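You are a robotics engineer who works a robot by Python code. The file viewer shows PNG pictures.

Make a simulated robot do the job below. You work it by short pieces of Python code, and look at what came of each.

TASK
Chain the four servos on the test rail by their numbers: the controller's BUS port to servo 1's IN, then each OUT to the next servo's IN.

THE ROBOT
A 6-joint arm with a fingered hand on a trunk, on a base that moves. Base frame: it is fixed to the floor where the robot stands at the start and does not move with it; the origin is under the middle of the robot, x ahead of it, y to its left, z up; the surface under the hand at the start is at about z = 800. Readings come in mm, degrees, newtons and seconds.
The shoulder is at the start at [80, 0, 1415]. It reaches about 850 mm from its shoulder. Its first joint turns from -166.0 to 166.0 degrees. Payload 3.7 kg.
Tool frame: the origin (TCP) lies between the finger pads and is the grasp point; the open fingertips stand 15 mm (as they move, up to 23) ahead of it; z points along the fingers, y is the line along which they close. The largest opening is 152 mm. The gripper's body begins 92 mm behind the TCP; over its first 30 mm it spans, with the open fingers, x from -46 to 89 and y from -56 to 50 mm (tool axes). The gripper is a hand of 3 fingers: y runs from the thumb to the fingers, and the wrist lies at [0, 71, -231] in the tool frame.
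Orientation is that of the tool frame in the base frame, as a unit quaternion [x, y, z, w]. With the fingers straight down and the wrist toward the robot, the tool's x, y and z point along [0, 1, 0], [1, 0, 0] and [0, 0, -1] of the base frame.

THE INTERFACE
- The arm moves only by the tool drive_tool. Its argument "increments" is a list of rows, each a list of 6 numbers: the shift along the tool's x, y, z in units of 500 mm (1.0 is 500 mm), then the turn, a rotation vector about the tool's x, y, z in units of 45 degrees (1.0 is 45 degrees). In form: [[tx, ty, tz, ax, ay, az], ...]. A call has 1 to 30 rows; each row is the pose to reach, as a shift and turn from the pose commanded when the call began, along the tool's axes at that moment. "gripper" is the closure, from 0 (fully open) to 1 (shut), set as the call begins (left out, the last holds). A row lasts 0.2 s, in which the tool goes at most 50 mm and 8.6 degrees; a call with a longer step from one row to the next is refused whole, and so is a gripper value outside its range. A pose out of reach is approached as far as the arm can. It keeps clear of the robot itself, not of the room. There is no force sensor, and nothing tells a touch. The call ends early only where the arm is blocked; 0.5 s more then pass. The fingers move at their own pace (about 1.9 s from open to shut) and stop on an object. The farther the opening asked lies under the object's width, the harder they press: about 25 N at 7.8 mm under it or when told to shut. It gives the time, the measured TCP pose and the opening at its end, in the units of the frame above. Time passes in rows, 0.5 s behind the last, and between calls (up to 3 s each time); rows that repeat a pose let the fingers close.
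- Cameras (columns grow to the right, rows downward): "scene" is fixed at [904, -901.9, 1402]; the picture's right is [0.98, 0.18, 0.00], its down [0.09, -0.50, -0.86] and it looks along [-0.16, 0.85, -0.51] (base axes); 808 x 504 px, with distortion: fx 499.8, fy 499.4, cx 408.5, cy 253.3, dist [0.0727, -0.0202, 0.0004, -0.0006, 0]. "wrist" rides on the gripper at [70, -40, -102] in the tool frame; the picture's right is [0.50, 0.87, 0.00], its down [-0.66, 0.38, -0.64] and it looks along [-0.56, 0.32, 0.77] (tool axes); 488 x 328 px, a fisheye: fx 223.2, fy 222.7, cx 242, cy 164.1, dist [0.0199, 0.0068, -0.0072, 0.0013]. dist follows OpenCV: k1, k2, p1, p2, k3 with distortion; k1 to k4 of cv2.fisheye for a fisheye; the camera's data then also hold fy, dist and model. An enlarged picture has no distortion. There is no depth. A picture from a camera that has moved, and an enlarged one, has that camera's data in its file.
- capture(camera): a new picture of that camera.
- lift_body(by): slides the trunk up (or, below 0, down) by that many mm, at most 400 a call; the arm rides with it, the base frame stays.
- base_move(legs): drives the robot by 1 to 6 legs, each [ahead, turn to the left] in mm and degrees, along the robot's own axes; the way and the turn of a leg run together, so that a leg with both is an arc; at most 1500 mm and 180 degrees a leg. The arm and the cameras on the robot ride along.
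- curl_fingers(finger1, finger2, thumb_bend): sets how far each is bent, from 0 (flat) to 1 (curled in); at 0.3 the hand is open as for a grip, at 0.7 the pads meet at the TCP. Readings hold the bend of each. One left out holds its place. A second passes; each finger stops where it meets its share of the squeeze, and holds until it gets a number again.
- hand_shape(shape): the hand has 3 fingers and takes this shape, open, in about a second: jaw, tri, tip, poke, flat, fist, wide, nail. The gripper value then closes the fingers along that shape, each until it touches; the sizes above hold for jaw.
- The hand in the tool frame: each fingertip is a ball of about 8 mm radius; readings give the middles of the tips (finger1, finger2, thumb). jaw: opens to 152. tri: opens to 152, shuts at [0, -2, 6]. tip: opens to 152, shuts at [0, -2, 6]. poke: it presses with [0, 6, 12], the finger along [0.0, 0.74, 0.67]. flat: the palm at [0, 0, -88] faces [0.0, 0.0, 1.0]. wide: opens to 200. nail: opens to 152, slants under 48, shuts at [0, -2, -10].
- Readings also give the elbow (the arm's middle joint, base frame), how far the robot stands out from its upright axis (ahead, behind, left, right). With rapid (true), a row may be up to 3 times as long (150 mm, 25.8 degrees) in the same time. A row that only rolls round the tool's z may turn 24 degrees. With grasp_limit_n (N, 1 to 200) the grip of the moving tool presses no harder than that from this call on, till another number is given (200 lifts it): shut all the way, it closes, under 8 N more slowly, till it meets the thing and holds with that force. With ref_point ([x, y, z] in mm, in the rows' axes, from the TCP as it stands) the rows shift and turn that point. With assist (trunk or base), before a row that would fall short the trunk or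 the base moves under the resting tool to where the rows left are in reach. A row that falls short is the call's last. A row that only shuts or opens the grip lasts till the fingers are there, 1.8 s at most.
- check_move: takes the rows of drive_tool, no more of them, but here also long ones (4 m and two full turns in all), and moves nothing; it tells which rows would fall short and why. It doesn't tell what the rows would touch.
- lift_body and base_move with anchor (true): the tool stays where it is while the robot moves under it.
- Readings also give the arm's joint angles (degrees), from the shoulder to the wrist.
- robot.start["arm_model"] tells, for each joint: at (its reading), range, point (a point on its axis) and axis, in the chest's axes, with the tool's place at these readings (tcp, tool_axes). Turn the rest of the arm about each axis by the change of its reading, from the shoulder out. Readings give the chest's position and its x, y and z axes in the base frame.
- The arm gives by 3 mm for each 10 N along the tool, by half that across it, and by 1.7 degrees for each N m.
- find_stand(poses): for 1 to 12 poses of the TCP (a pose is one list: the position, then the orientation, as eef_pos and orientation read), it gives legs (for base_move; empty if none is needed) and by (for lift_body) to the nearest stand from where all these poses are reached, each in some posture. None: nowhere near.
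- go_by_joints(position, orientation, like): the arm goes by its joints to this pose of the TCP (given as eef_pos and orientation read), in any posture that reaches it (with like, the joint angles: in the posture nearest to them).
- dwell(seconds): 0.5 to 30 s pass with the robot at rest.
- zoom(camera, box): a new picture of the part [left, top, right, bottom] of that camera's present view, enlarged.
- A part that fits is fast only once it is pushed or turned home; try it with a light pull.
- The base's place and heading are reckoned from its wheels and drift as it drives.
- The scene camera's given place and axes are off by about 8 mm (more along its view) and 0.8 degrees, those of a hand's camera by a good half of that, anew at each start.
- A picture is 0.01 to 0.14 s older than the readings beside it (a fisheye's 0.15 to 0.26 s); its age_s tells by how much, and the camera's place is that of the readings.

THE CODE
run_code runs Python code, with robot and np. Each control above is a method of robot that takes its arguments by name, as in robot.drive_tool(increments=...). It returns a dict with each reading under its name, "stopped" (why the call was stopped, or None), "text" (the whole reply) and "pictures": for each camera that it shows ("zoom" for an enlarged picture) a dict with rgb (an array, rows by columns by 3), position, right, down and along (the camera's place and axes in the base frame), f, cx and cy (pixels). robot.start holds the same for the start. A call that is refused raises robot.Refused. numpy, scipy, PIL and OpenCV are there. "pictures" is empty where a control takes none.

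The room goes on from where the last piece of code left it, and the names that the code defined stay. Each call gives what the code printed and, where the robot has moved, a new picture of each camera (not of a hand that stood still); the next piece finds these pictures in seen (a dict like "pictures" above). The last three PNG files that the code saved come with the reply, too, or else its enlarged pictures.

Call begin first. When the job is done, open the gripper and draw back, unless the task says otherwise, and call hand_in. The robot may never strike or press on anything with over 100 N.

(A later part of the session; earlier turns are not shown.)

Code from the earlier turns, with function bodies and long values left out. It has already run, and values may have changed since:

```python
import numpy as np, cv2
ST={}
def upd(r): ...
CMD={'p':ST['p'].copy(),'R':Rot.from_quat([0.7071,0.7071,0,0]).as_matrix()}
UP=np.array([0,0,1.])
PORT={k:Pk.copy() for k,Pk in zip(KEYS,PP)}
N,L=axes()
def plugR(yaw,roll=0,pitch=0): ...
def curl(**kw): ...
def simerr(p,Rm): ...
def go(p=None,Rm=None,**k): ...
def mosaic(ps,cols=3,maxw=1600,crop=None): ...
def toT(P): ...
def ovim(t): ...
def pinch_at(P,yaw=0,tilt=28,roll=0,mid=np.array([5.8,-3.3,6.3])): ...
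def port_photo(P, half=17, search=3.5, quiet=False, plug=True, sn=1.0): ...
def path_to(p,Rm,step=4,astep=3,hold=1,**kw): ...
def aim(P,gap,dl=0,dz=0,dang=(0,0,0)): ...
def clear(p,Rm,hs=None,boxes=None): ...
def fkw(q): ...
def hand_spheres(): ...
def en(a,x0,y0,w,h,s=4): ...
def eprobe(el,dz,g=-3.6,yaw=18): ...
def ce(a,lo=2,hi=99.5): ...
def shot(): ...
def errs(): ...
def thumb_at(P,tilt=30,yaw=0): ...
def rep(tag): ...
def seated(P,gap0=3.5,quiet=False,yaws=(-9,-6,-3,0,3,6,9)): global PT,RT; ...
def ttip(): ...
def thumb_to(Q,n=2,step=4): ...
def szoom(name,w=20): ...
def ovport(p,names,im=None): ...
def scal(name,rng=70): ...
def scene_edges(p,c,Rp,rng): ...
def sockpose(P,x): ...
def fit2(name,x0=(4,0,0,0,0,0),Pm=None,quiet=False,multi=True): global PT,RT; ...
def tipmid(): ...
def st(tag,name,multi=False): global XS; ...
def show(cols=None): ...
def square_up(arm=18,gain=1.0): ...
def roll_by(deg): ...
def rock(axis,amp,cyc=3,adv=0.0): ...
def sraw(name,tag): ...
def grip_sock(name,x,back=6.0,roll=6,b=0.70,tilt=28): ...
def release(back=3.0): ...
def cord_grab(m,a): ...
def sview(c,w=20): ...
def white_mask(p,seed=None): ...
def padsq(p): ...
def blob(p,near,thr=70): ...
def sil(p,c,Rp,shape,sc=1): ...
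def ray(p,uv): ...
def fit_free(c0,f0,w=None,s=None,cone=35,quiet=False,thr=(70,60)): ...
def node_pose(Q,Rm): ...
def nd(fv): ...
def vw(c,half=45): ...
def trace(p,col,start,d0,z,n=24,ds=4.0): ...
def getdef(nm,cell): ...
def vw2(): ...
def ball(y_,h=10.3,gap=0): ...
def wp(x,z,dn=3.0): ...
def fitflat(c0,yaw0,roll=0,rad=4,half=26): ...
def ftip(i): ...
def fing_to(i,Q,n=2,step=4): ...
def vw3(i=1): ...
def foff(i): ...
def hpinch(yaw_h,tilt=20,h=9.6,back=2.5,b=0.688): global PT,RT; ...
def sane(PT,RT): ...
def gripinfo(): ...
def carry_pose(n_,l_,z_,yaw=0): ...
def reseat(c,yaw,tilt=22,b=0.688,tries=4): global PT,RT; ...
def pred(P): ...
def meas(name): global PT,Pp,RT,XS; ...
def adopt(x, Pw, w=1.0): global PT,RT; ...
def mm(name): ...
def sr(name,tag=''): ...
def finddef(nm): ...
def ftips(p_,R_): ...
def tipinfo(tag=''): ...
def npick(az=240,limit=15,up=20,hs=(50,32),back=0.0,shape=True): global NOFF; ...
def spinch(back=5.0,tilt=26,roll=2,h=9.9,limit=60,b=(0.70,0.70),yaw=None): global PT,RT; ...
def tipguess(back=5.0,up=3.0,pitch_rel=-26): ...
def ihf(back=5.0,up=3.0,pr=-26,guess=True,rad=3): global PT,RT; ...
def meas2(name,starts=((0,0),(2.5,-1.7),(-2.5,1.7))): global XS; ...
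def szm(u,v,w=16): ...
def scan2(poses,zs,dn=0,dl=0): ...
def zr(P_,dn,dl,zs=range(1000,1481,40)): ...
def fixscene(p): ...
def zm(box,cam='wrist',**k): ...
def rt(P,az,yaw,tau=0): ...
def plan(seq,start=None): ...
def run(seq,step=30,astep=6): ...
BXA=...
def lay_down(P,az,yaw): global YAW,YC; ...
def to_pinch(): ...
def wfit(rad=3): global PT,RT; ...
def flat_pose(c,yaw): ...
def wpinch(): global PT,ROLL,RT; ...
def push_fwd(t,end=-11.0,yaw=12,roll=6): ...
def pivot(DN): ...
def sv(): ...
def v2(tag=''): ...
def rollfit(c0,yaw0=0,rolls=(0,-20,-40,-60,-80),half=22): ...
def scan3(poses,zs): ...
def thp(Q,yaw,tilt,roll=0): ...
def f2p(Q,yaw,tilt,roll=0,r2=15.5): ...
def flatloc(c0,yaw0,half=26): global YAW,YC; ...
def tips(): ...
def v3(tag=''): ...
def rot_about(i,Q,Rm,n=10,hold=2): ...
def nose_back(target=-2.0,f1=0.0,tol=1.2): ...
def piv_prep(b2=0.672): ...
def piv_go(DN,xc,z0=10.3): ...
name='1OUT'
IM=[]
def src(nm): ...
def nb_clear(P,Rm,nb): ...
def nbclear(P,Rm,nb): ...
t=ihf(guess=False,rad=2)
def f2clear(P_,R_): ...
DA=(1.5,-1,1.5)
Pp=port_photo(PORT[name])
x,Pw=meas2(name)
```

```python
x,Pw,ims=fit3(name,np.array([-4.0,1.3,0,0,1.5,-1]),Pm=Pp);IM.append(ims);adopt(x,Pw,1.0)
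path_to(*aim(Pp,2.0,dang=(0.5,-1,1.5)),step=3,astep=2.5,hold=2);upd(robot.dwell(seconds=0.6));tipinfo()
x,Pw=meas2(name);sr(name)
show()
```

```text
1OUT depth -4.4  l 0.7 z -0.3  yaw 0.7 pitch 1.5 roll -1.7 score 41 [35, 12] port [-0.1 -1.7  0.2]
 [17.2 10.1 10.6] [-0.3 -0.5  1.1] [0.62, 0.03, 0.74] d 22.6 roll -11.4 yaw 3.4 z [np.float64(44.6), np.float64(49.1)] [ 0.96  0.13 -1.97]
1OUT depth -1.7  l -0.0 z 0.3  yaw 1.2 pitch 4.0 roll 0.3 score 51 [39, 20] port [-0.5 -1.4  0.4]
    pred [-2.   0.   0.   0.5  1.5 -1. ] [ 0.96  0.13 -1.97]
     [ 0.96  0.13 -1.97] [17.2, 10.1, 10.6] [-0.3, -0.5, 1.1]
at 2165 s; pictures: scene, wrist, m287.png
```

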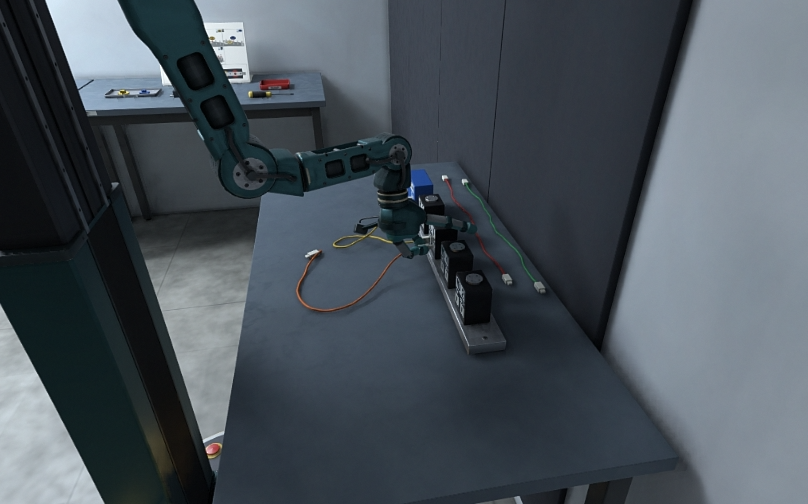

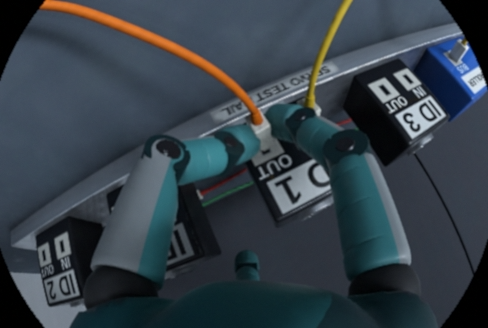

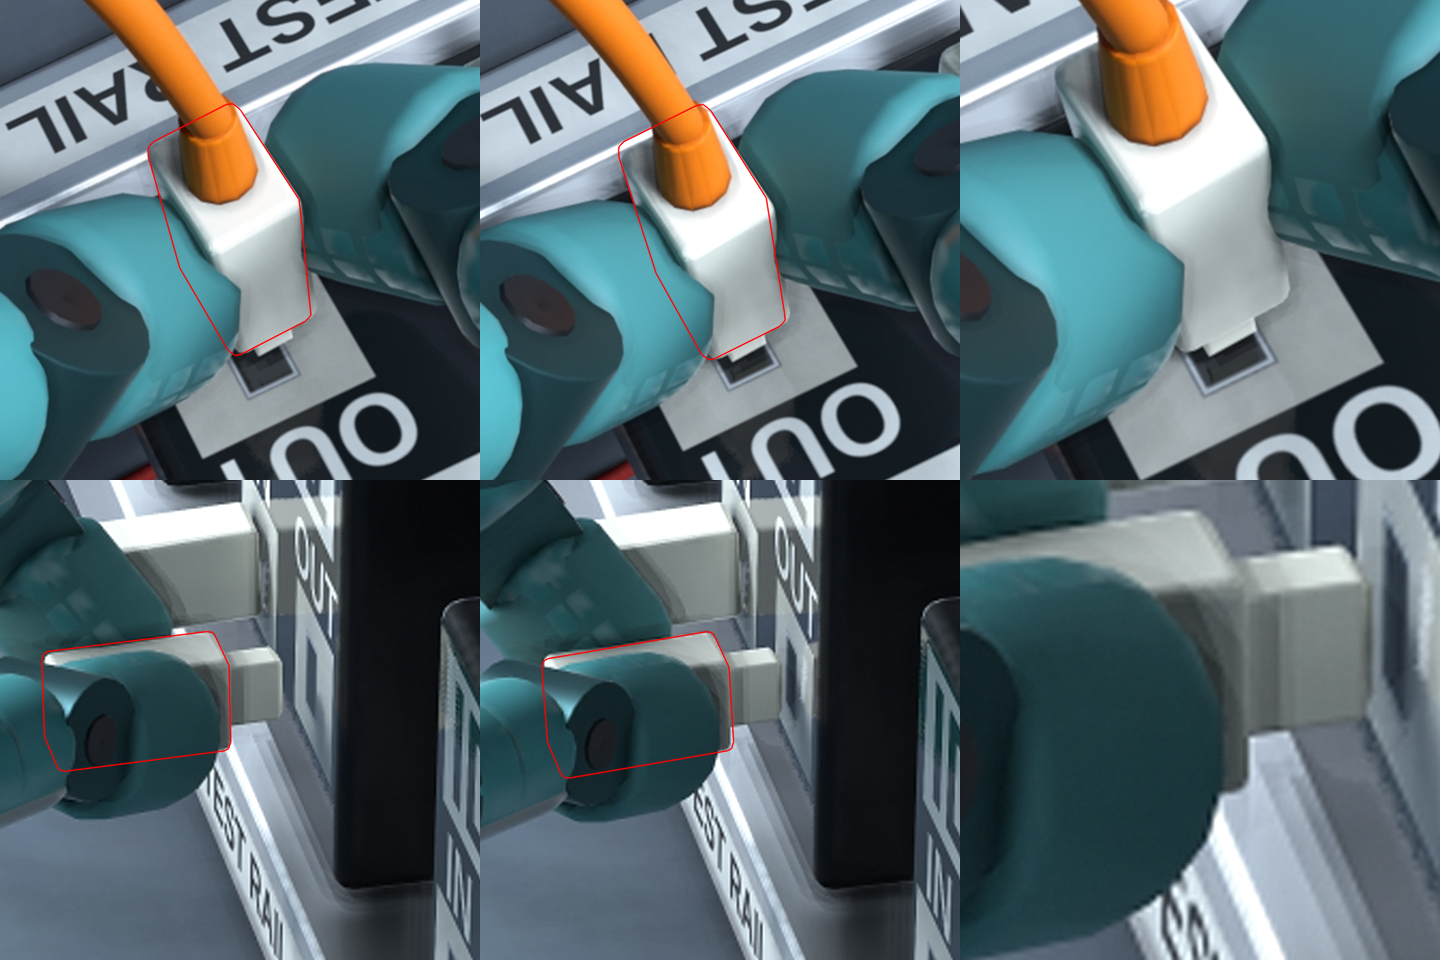

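```python
path_to(CMD['p']+N*3.0-L*0.2,CMD['R'],step=1.0,hold=2);sr(name,'3')
path_to(CMD['p']+N*3.0,CMD['R'],step=1.0,hold=2);sr(name,'6')
XS=np.array([2.5,0,0,0,2,0.]);st('m',name,True)
show()
```

```text
3 [0.33 1.43 0.33] [17.2, 10.1, 10.6] [-0.3, -0.5, 1.1]
    6 [-1.55  0.45  0.43] [17.2, 10.1, 10.6] [-0.3, -0.5, 1.1]
1OUT depth 2.4  l 0.1 z -0.1  yaw 1.9 pitch 1.0 roll -2.9 score 42 [31, 16] port [ 2.5 -1.1 -0.5]
    m [-1.55  0.45  0.43] [17.2, 10.1, 10.6] [-0.3, -0.5, 1.1]
at 2168 s; pictures: scene, wrist, m288.png
```

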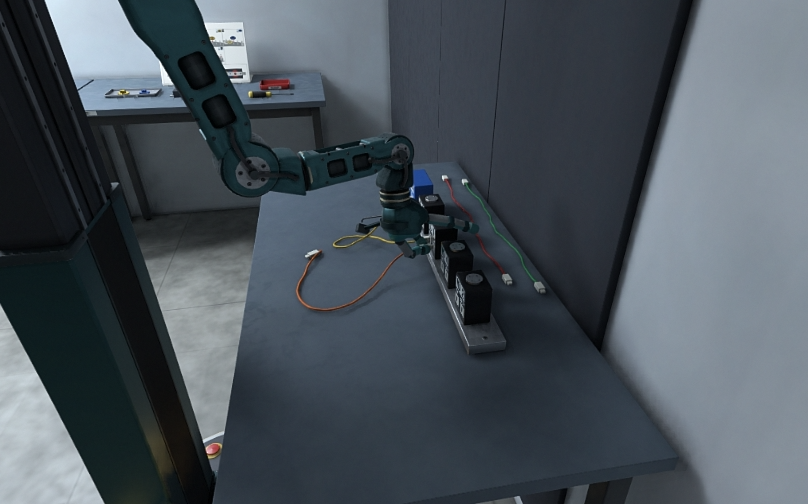

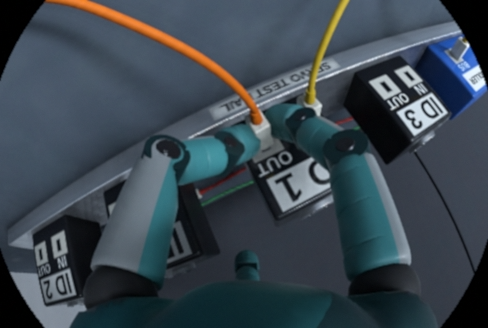

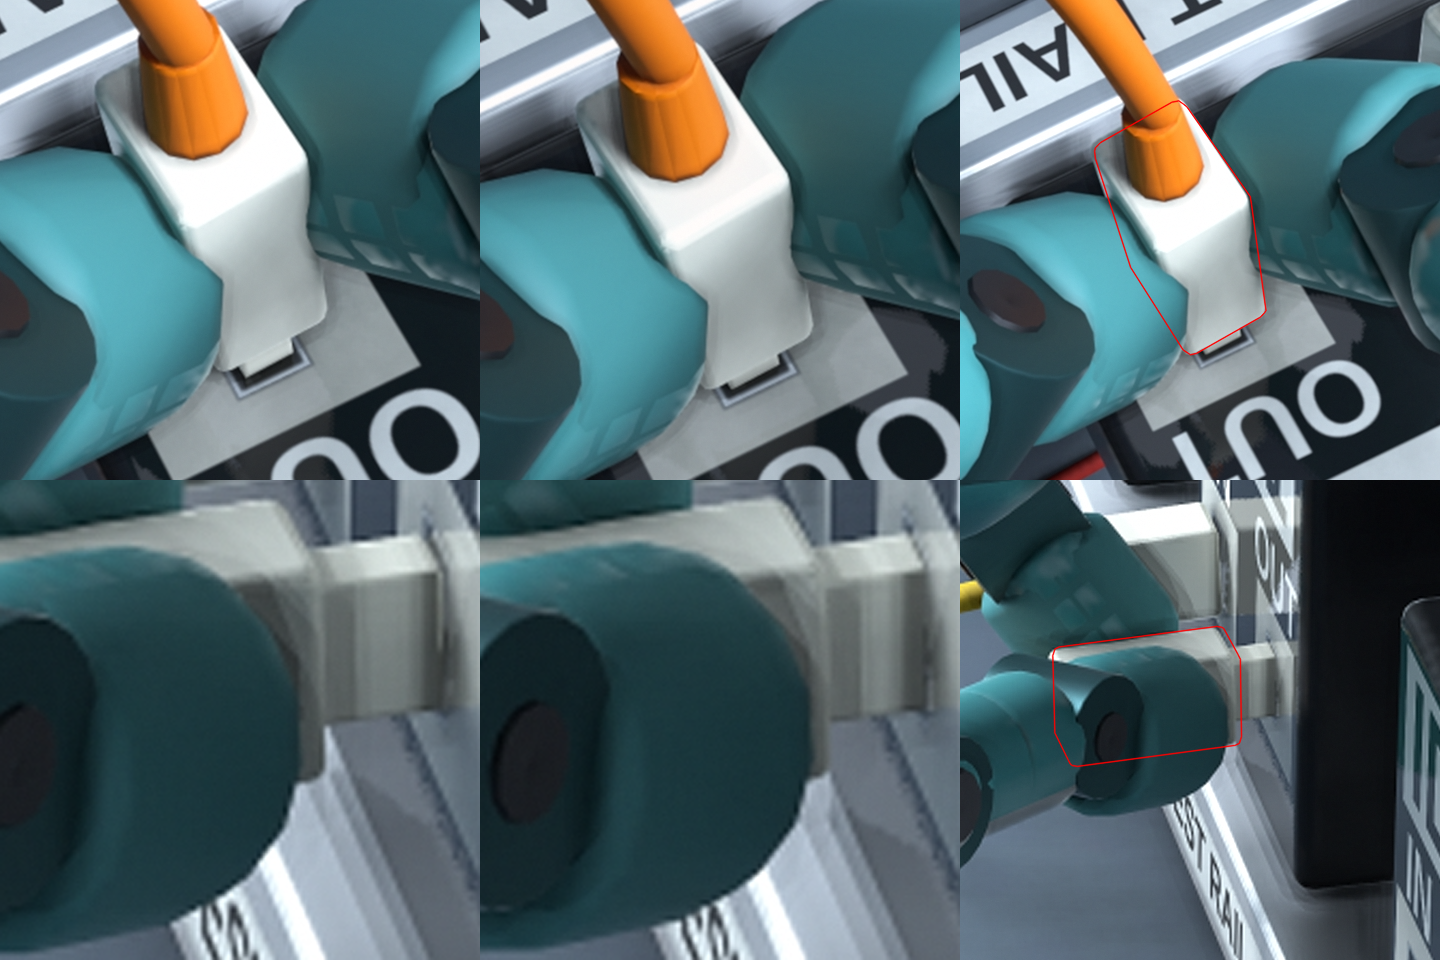

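```python
rock(L,2.2,3,0.6);sr(name,'rockL')
rock(L,2.4,3,0.8);sr(name,'rockL')
XS=np.array([3.5,0,0,0,2,0.]);st('m',name,True)
show()
```

```text
rockL [-0.66 -0.67  0.73] [17.2, 10.1, 10.6] [0.5, 0.2, 2.0]
    rockL [-0.92 -0.13  0.43] [17.2, 10.1, 10.6] [0.5, 0.2, 2.0]
1OUT depth 4.8  l 0.2 z -0.0  yaw 3.0 pitch -0.8 roll -2.2 score 40 [29, 18] port [ 1.3 -0.7 -1. ]
    m [-0.92 -0.13  0.43] [17.2, 10.1, 10.6] [0.5, 0.2, 2.0]
at 2176 s; pictures: scene, wrist, m289.png
```

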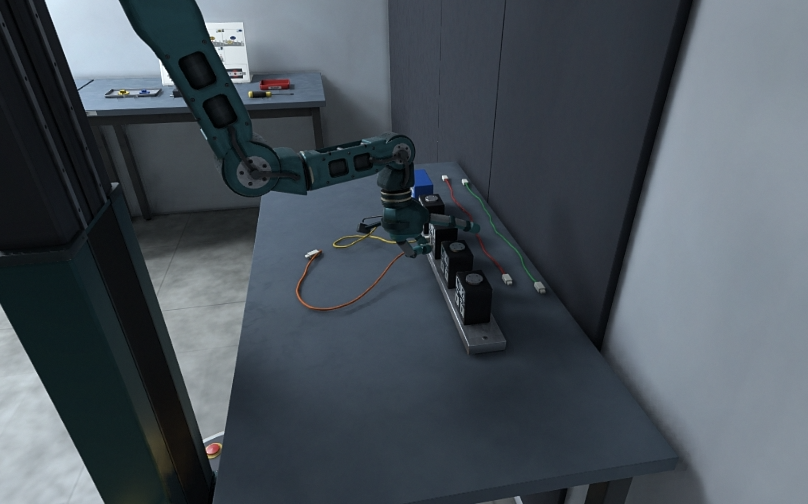

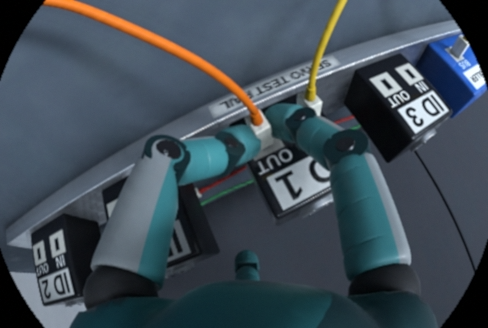

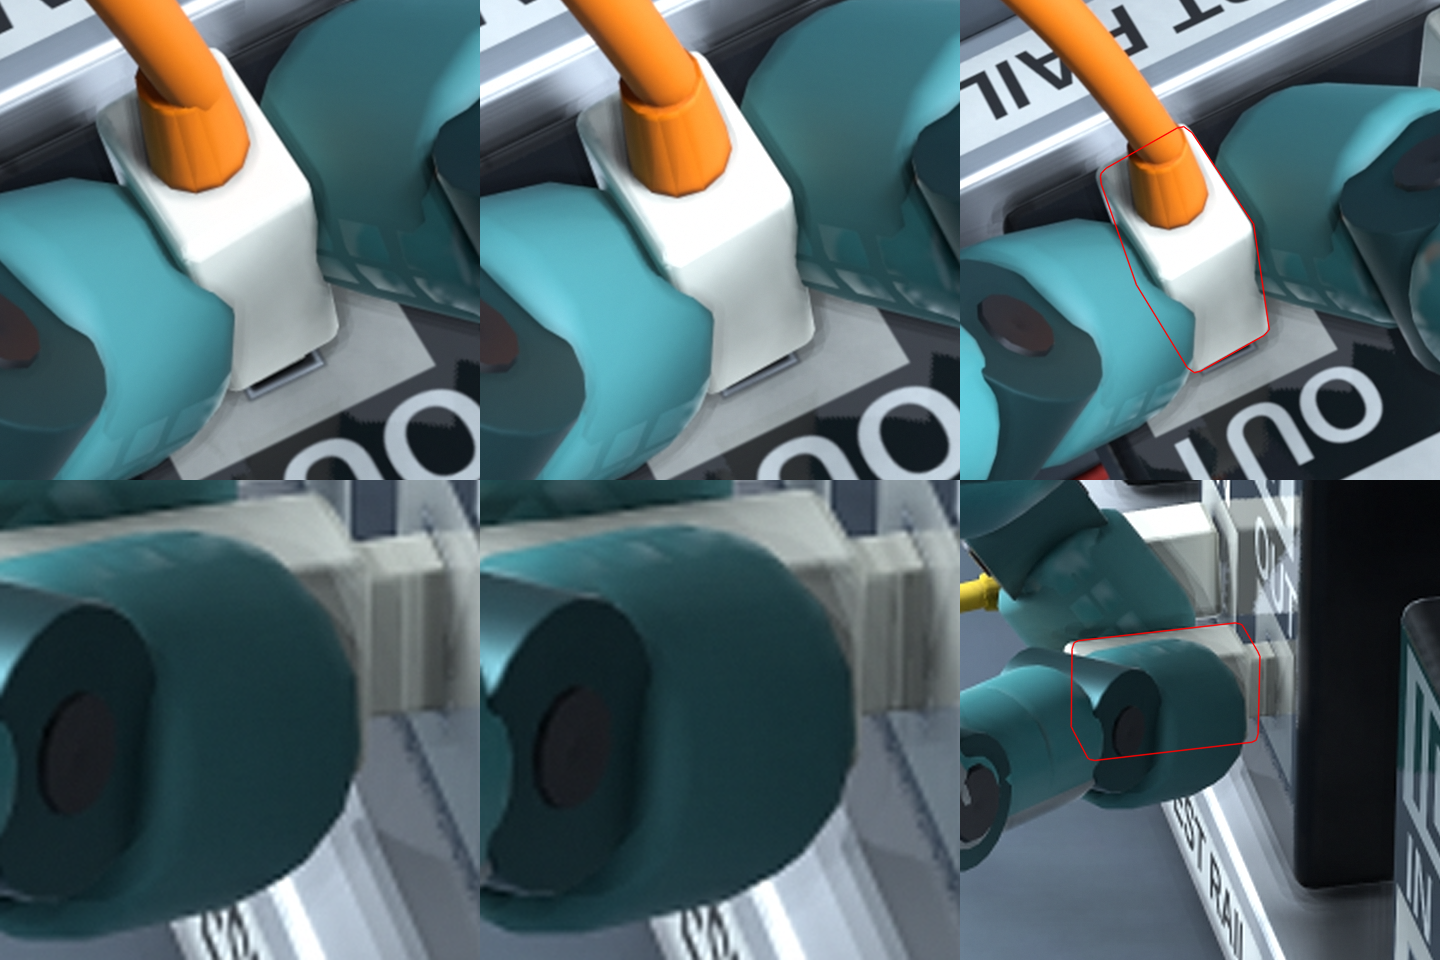

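```python
rock(L,2.4,4,1.4);sr(name,'rockL')
rock(L,2.4,4,1.2);sr(name,'rockL')
rock(UP,2.0,3,0.6);sr(name,'rockU')
show()
```

```text
rockL [-1.71  0.06  0.73] [17.3, 9.5, 11.1] [0.5, 0.2, 2.0]
    rockL [-0.09 -0.41 -0.17] [17.3, 9.5, 11.1] [0.5, 0.2, 2.0]
    rockU [-0.07 -0.22 -0.07] [17.3, 9.5, 11.1] [0.5, 0.2, 2.0]
at 2192 s; pictures: scene, wrist, m290.png
```

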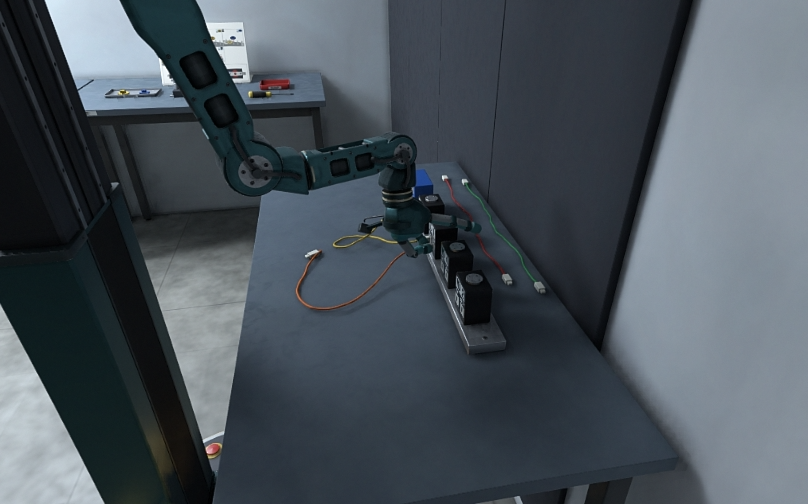

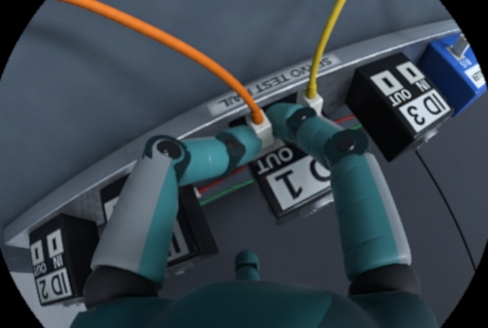

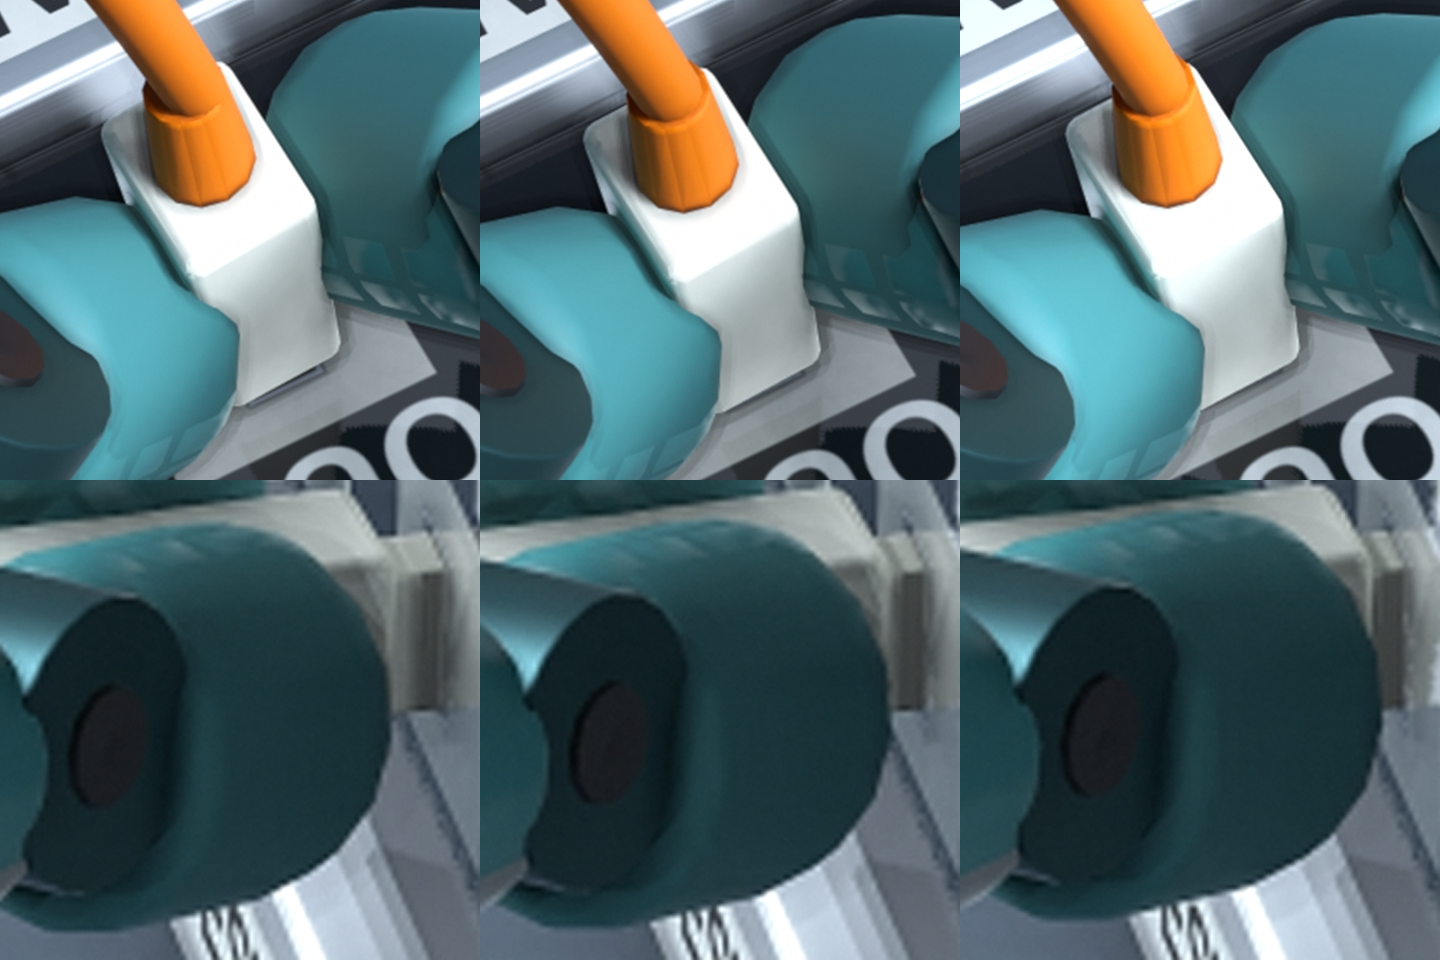

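```python
path_to(CMD['p']+N*1.5,CMD['R'],step=1.5,hold=1)
rock(L,2.4,4,0.8);sr(name,'rockL')
rock(L,2.4,4,0.8);sr(name,'rockL')
show()
```

```text
rockL [-0.48  0.76 -0.37] [17.3, 9.5, 11.1] [0.3, -0.6, 0.7]
    rockL [0.05 1.41 0.43] [15.6, 9.1, 10.0] [0.3, -9.2, 6.0]
at 2204 s; pictures: scene, wrist, m291.png
```

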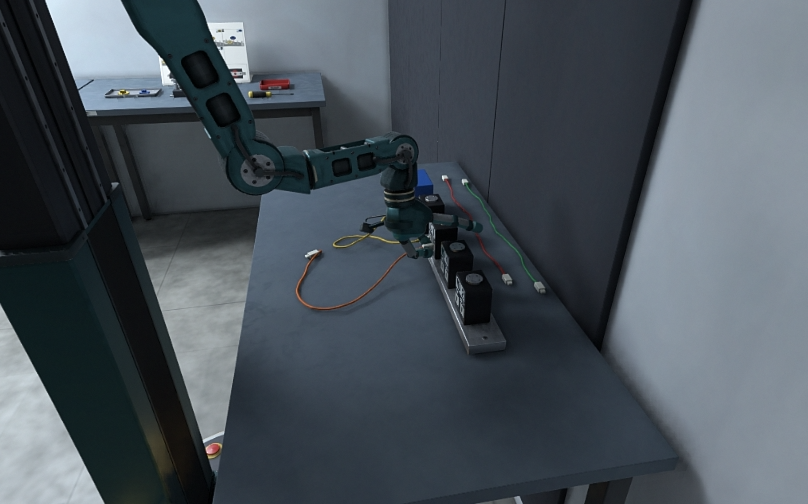

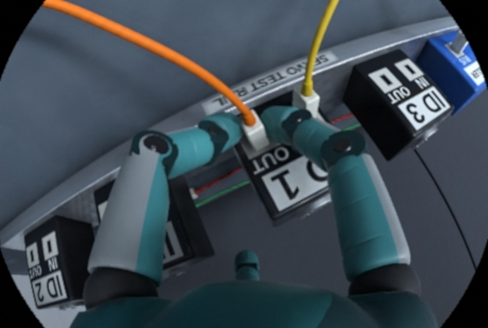

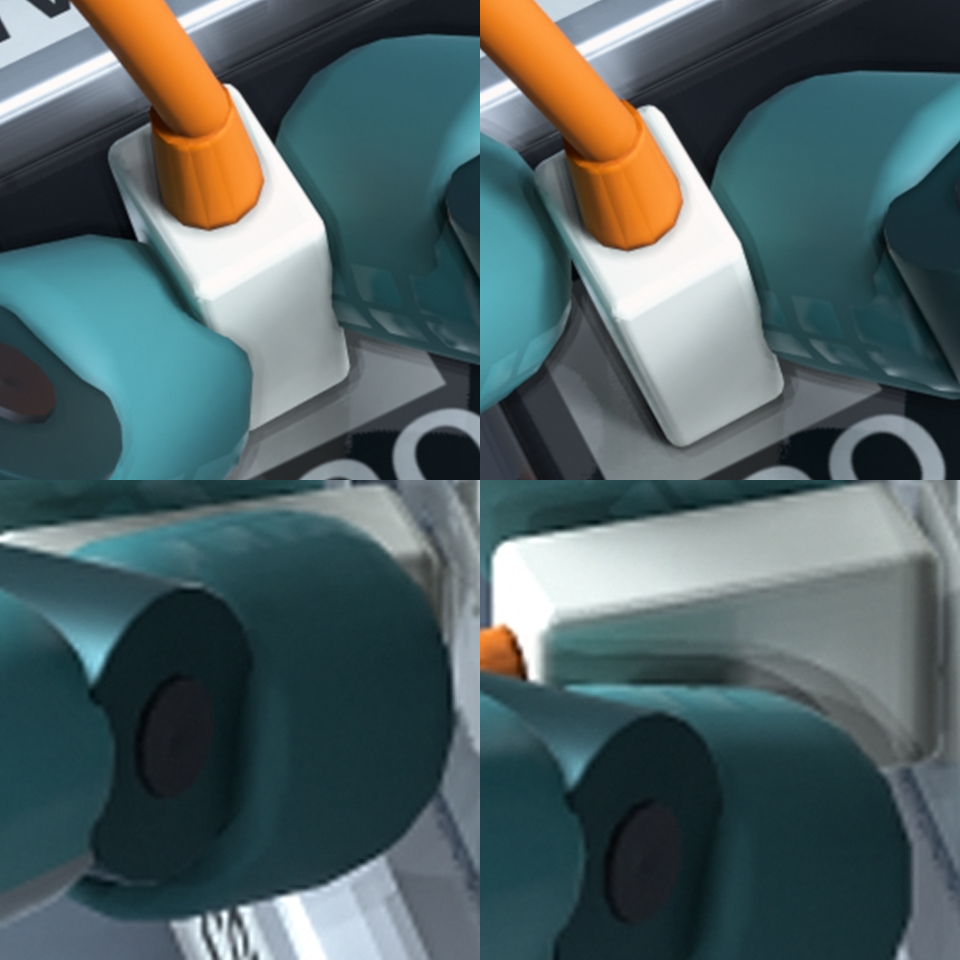

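```python
curl(thumb_bend=0.63)
path_to(CMD['p']-L*3.5,CMD['R'],step=2,hold=1)
curl(finger1=0.63)
path_to(CMD['p']+UP*14-N*3,CMD['R'],step=3,hold=1)
go(*pinch_at(Pp-N*22+UP*22,0,28,4),step=5,astep=4,hold=2,quiet=True);upd(robot.dwell(seconds=0.6))
XS=np.array([8,0,0,0,0,0.]);st('free',name,True);sr(name);show()
```

```text
tips [[18.1, 10.6, 11.2], [-98.8, 57.5, -12.7], [0.4, -23.8, 7.3]] [0.62, 0.03, 0.62]
tips [[20.2, 12.2, 5.9], [-98.8, 57.5, -12.7], [0.1, -22.1, 6.8]] [0.62, 0.03, 0.64]
1OUT depth 7.6  l -0.3 z 0.4  yaw 6.6 pitch 2.0 roll 1.2 score 157 [155, 58] port [ 0.2 -0.9  0.2]
    free [ 0.22  0.29 -0.61] [19.7, 11.1, 6.1] [0.1, -22.1, 6.8]
     [ 0.22  0.29 -0.61] [19.7, 11.1, 6.1] [0.1, -22.1, 6.8]
at 2211 s; pictures: scene, wrist, m292.png
```

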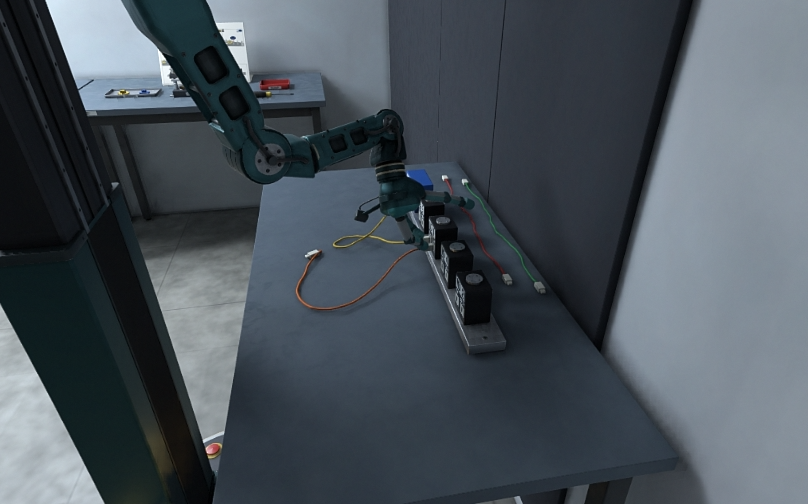

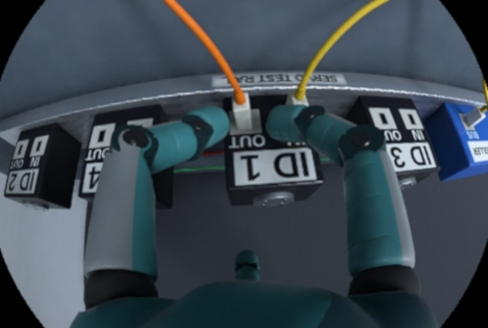

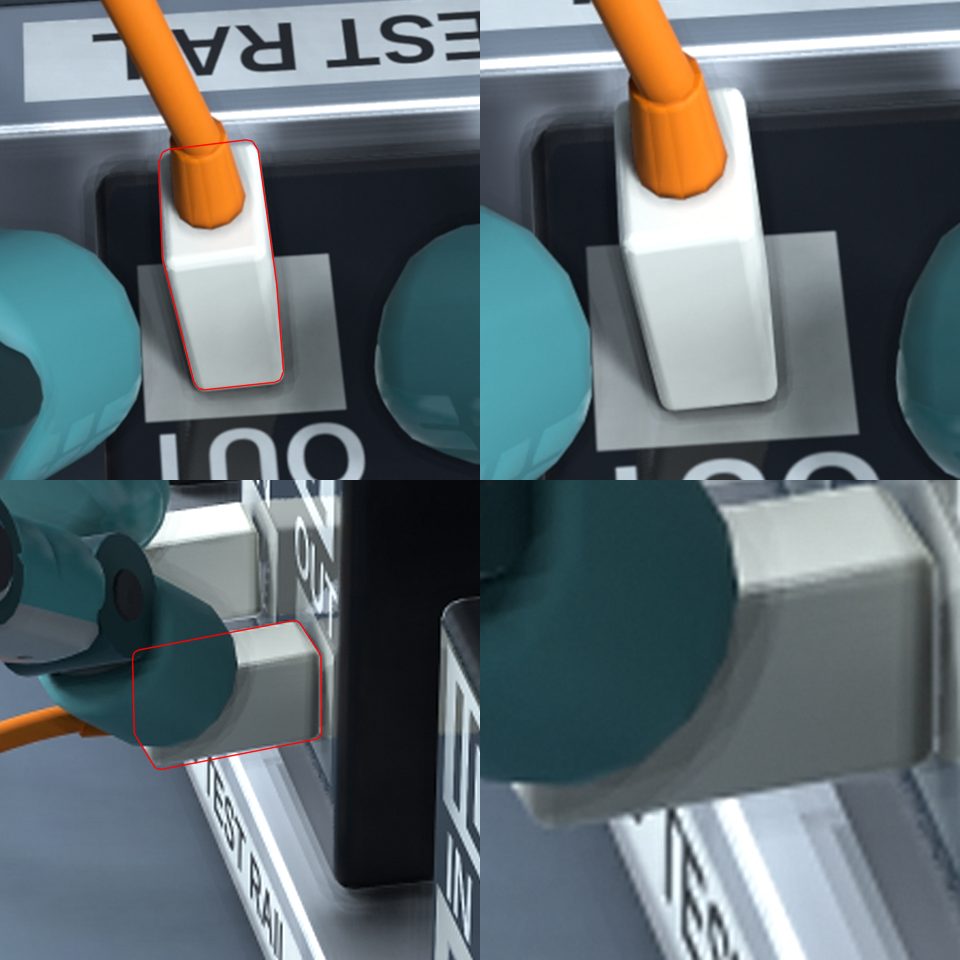

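```python
def grip_sock2(x,back=9.0,roll=4,tilt=28,dl=0.0,b=0.70,ob=0.64):
    c,Rp=sockpose(Pp,x);G=c-Rp[:,0]*back+L*dl
    upd(robot.curl_fingers(finger1=ob,thumb_bend=ob))
    go(*pinch_at(G+UP*13,0,tilt,roll),step=5,quiet=True);go(*pinch_at(G,0,tilt,roll),step=3,hold=2,quiet=True)
    print('open tips in plug frame',[np.round((ftip(i)-c)@Rp,1) for i in (0,2)])
    upd(robot.drive_tool(increments=[[0]*6],grasp_limit_n=60))
    curl(finger1=b,thumb_bend=b);print('tips in plug frame',[np.round((ftip(i)-c)@Rp,1) for i in (0,2)]);tipinfo()
grip_sock2(XS,dl=1.5);sr(name,'grip')
path_to(CMD['p']+L*1.0+N*2.0,CMD['R'],step=1.0,hold=2);sr(name,'push');st('m',name,True);show()
```

```text
open tips in plug frame [array([ -9.1,  -1.4, -22.4]), array([-14.1,  -3.4,  11.9])]
tips [[12.4, 6.9, 10.6], [-98.8, 57.5, -12.7], [0.4, -9.6, 6.3]] [0.64, 0.03, 0.7]
tips in plug frame [array([ -7.6,  -5.5, -12.2]), array([-10. ,  -1.4,   8.1])]
 [12.4  6.9 10.6] [ 0.4 -9.6  6.3] [0.64, 0.03, 0.7] d 20.9 roll -9.8 yaw -0.7 z [np.float64(39.4), np.float64(42.9)] [-1.37 -1.36 -1.86]
    grip [-1.37 -1.36 -1.86] [12.4, 6.9, 10.6] [0.4, -9.6, 6.3]
    push [-1.3  -1.46 -1.66] [12.4, 6.9, 10.6] [-0.2, -8.9, 5.0]
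1OUT depth 7.8  l 0.3 z 0.3  yaw -4.0 pitch 1.6 roll -5.7 score 98 [69, 50] port [2.8 0.4 0.8]
    m [-1.3  -1.46 -1.66] [12.4, 6.9, 10.6] [-0.2, -8.9, 5.0]
at 2216 s; pictures: scene, wrist, m293.png
```

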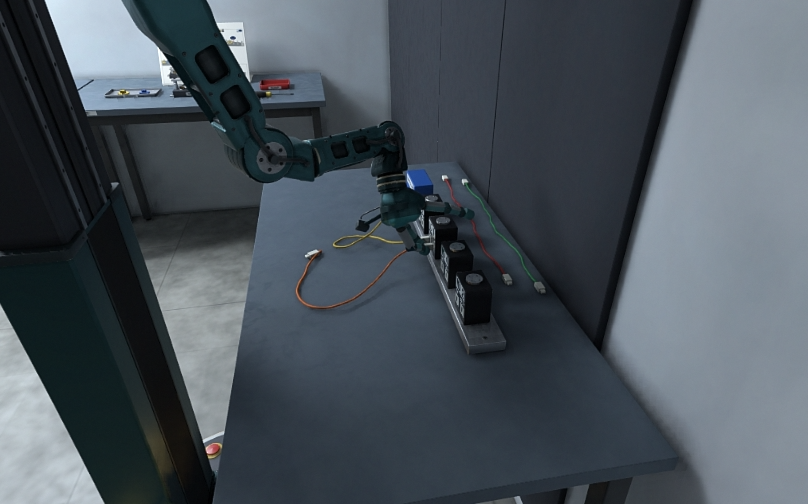

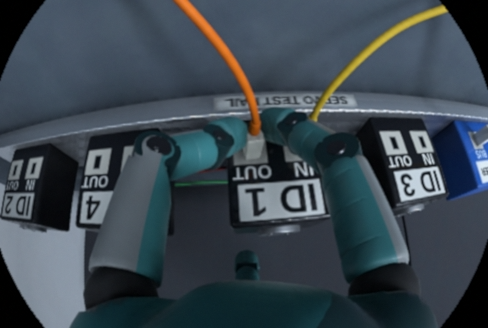

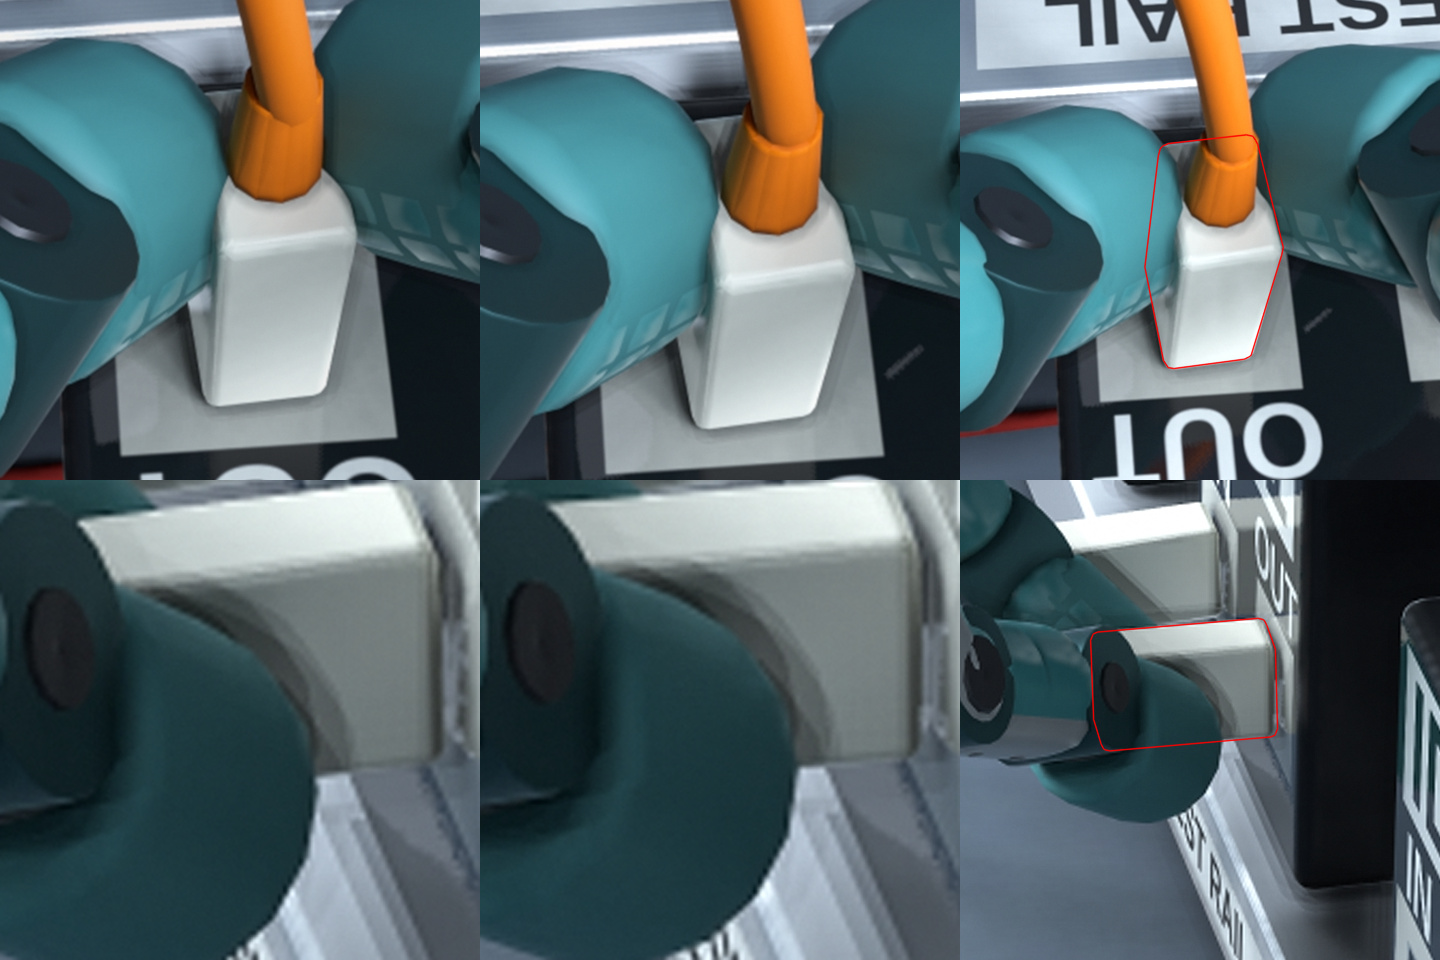

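```python
path_to(CMD['p']-L*2.3+N*1.0+UP*0.5,CMD['R'],step=1.0,hold=1);roll_by(4)
rock(L,1.2,2,0.6);sr(name,'push');XS=np.array([8,0,0,0,0,-2.]);st('m',name,True);tipinfo();show()
```

```text
push [-0.03 -0.54  0.98] [12.6, 8.3, 11.0] [0.0, -9.9, 7.4]
1OUT depth 9.4  l 0.3 z -0.0  yaw 1.0 pitch 1.7 roll -2.5 score 74 [55, 36] port [-0.5 -0.9 -0.3]
    m [-0.03 -0.54  0.98] [12.6, 8.3, 11.0] [0.0, -9.9, 7.4]
 [12.6  8.3 11. ] [ 0.  -9.9  7.4] [0.64, 0.03, 0.7] d 22.4 roll -2.6 yaw -0.4 z [np.float64(43.5), np.float64(44.6)] [-0.03 -0.54  0.98]
at 2221 s; pictures: scene, wrist, m294.png
```

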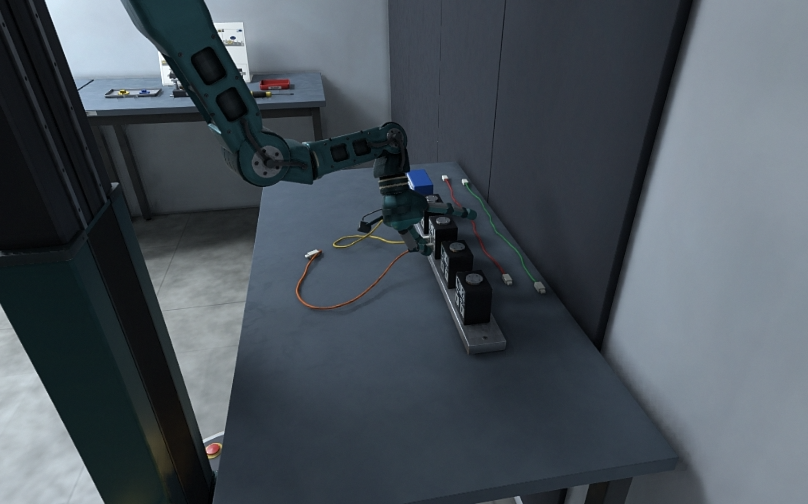

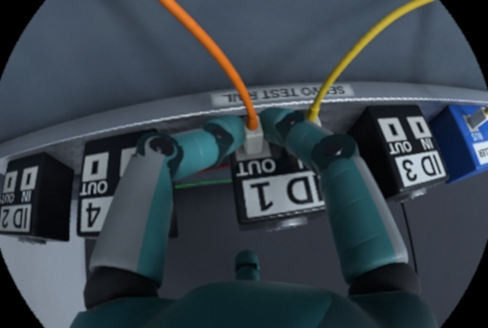

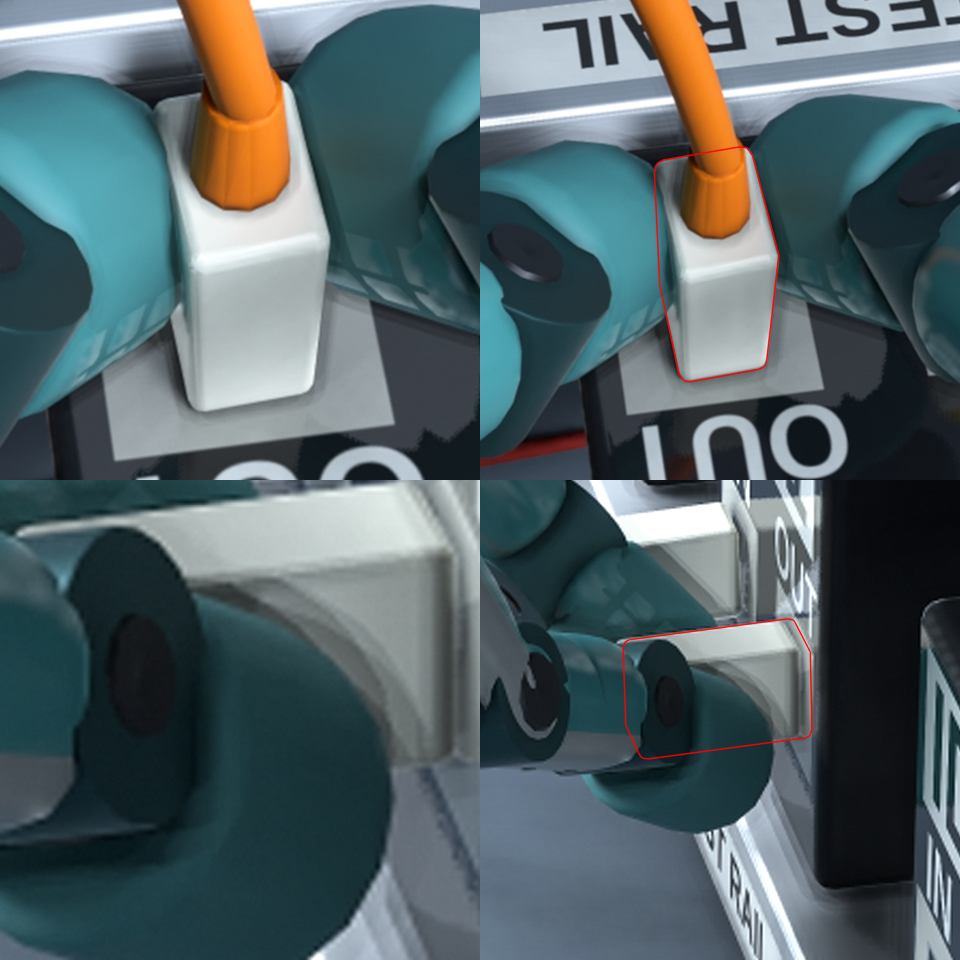

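```python
path_to(CMD['p']+N*2.5,CMD['R'],step=2.5,hold=1);print(errs()[0])
path_to(CMD['p']-N*1.0,CMD['R'],step=2.5,hold=1)
curl(finger1=0.615,thumb_bend=0.63)
path_to(CMD['p']+UP*16,CMD['R'],step=3,hold=1)
go(*pinch_at(Pp-N*30+UP*30,0,28,4),step=5,astep=4,hold=2,quiet=True);upd(robot.dwell(seconds=0.6))
XS=np.array([8,0,0,0,0,0.]);st('free',name,True);sr(name);show()
```

```text
[-2.11  0.8  -1.92]
tips [[19.5, 11.2, 11.4], [-98.8, 57.5, -12.7], [-0.2, -22.2, 5.8]] [0.61, 0.03, 0.63]
1OUT depth 8.0  l 0.0 z 0.2  yaw 0.7 pitch 0.1 roll -3.4 score 193 [154, 75] port [ 0.6 -0.7  0.3]
    free [ 0.22  0.43 -0.41] [21.7, 13.0, 5.8] [-0.6, -20.8, 6.0]
     [ 0.22  0.43 -0.41] [21.7, 13.0, 5.8] [-0.6, -20.8, 6.0]
at 2228 s; pictures: scene, wrist, m295.png
```

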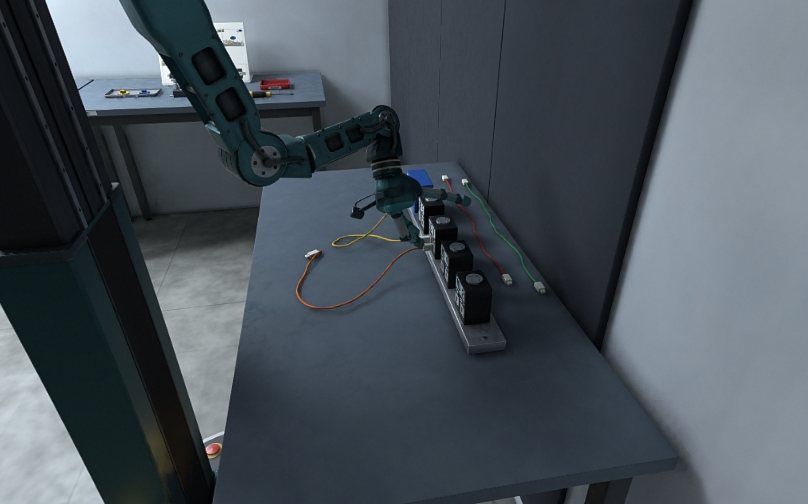

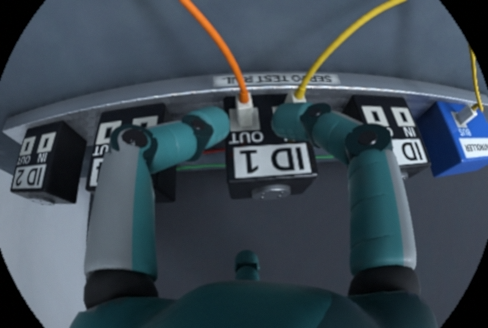

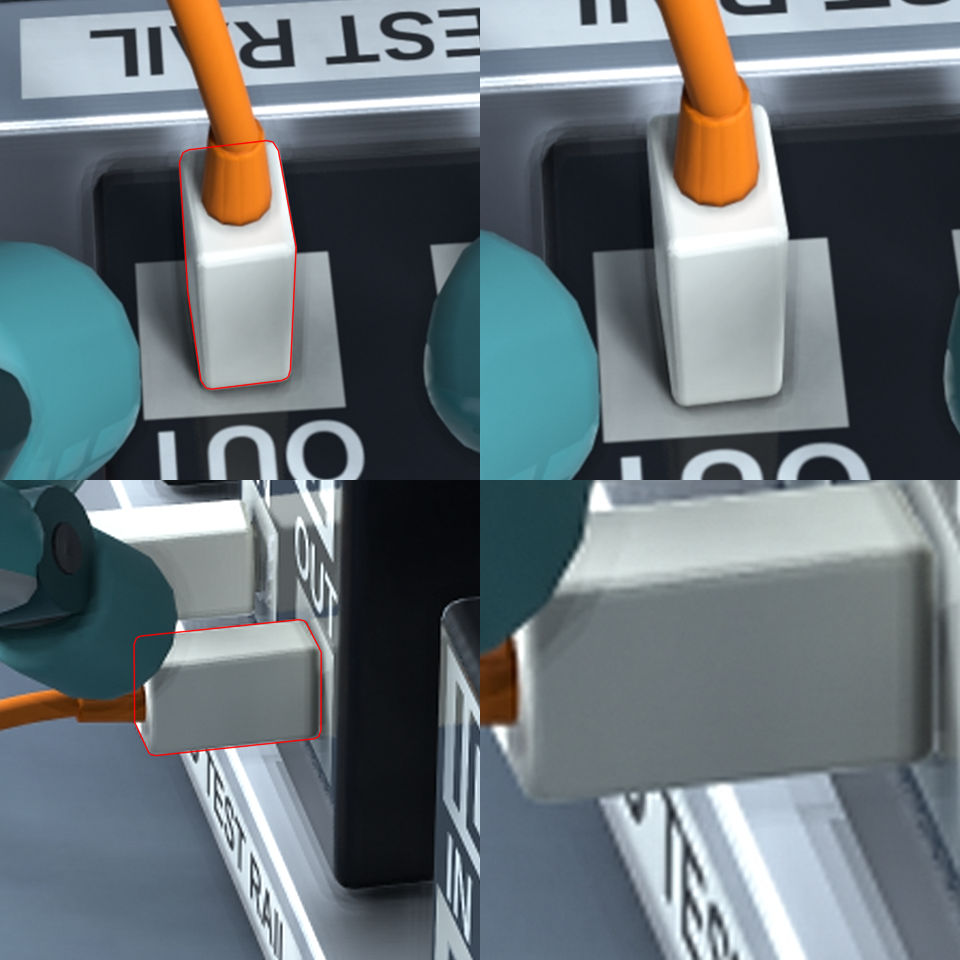

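```python
DEP={'1OUT':XS.copy()}
name='1IN';Pp=PORT[name].copy()
go(*pinch_at(Pp-N*30+UP*32,0,28,4),step=8,astep=4,hold=2,quiet=True);upd(robot.dwell(seconds=0.6))
XS=np.array([7.5,0,0,0,0,0.]);st('free',name,True);sr(name);show()
```

```text
1IN depth 7.1  l 0.4 z 0.1  yaw -6.6 pitch 2.8 roll -0.1 score 208 [154, 86] port [-1.  -0.7  1. ]
    free [ 0.42  1.3  -0.57] [21.7, 13.0, 5.8] [-0.6, -20.8, 6.0]
     [ 0.42  1.3  -0.57] [21.7, 13.0, 5.8] [-0.6, -20.8, 6.0]
at 2230 s; pictures: scene, wrist, m296.png
```

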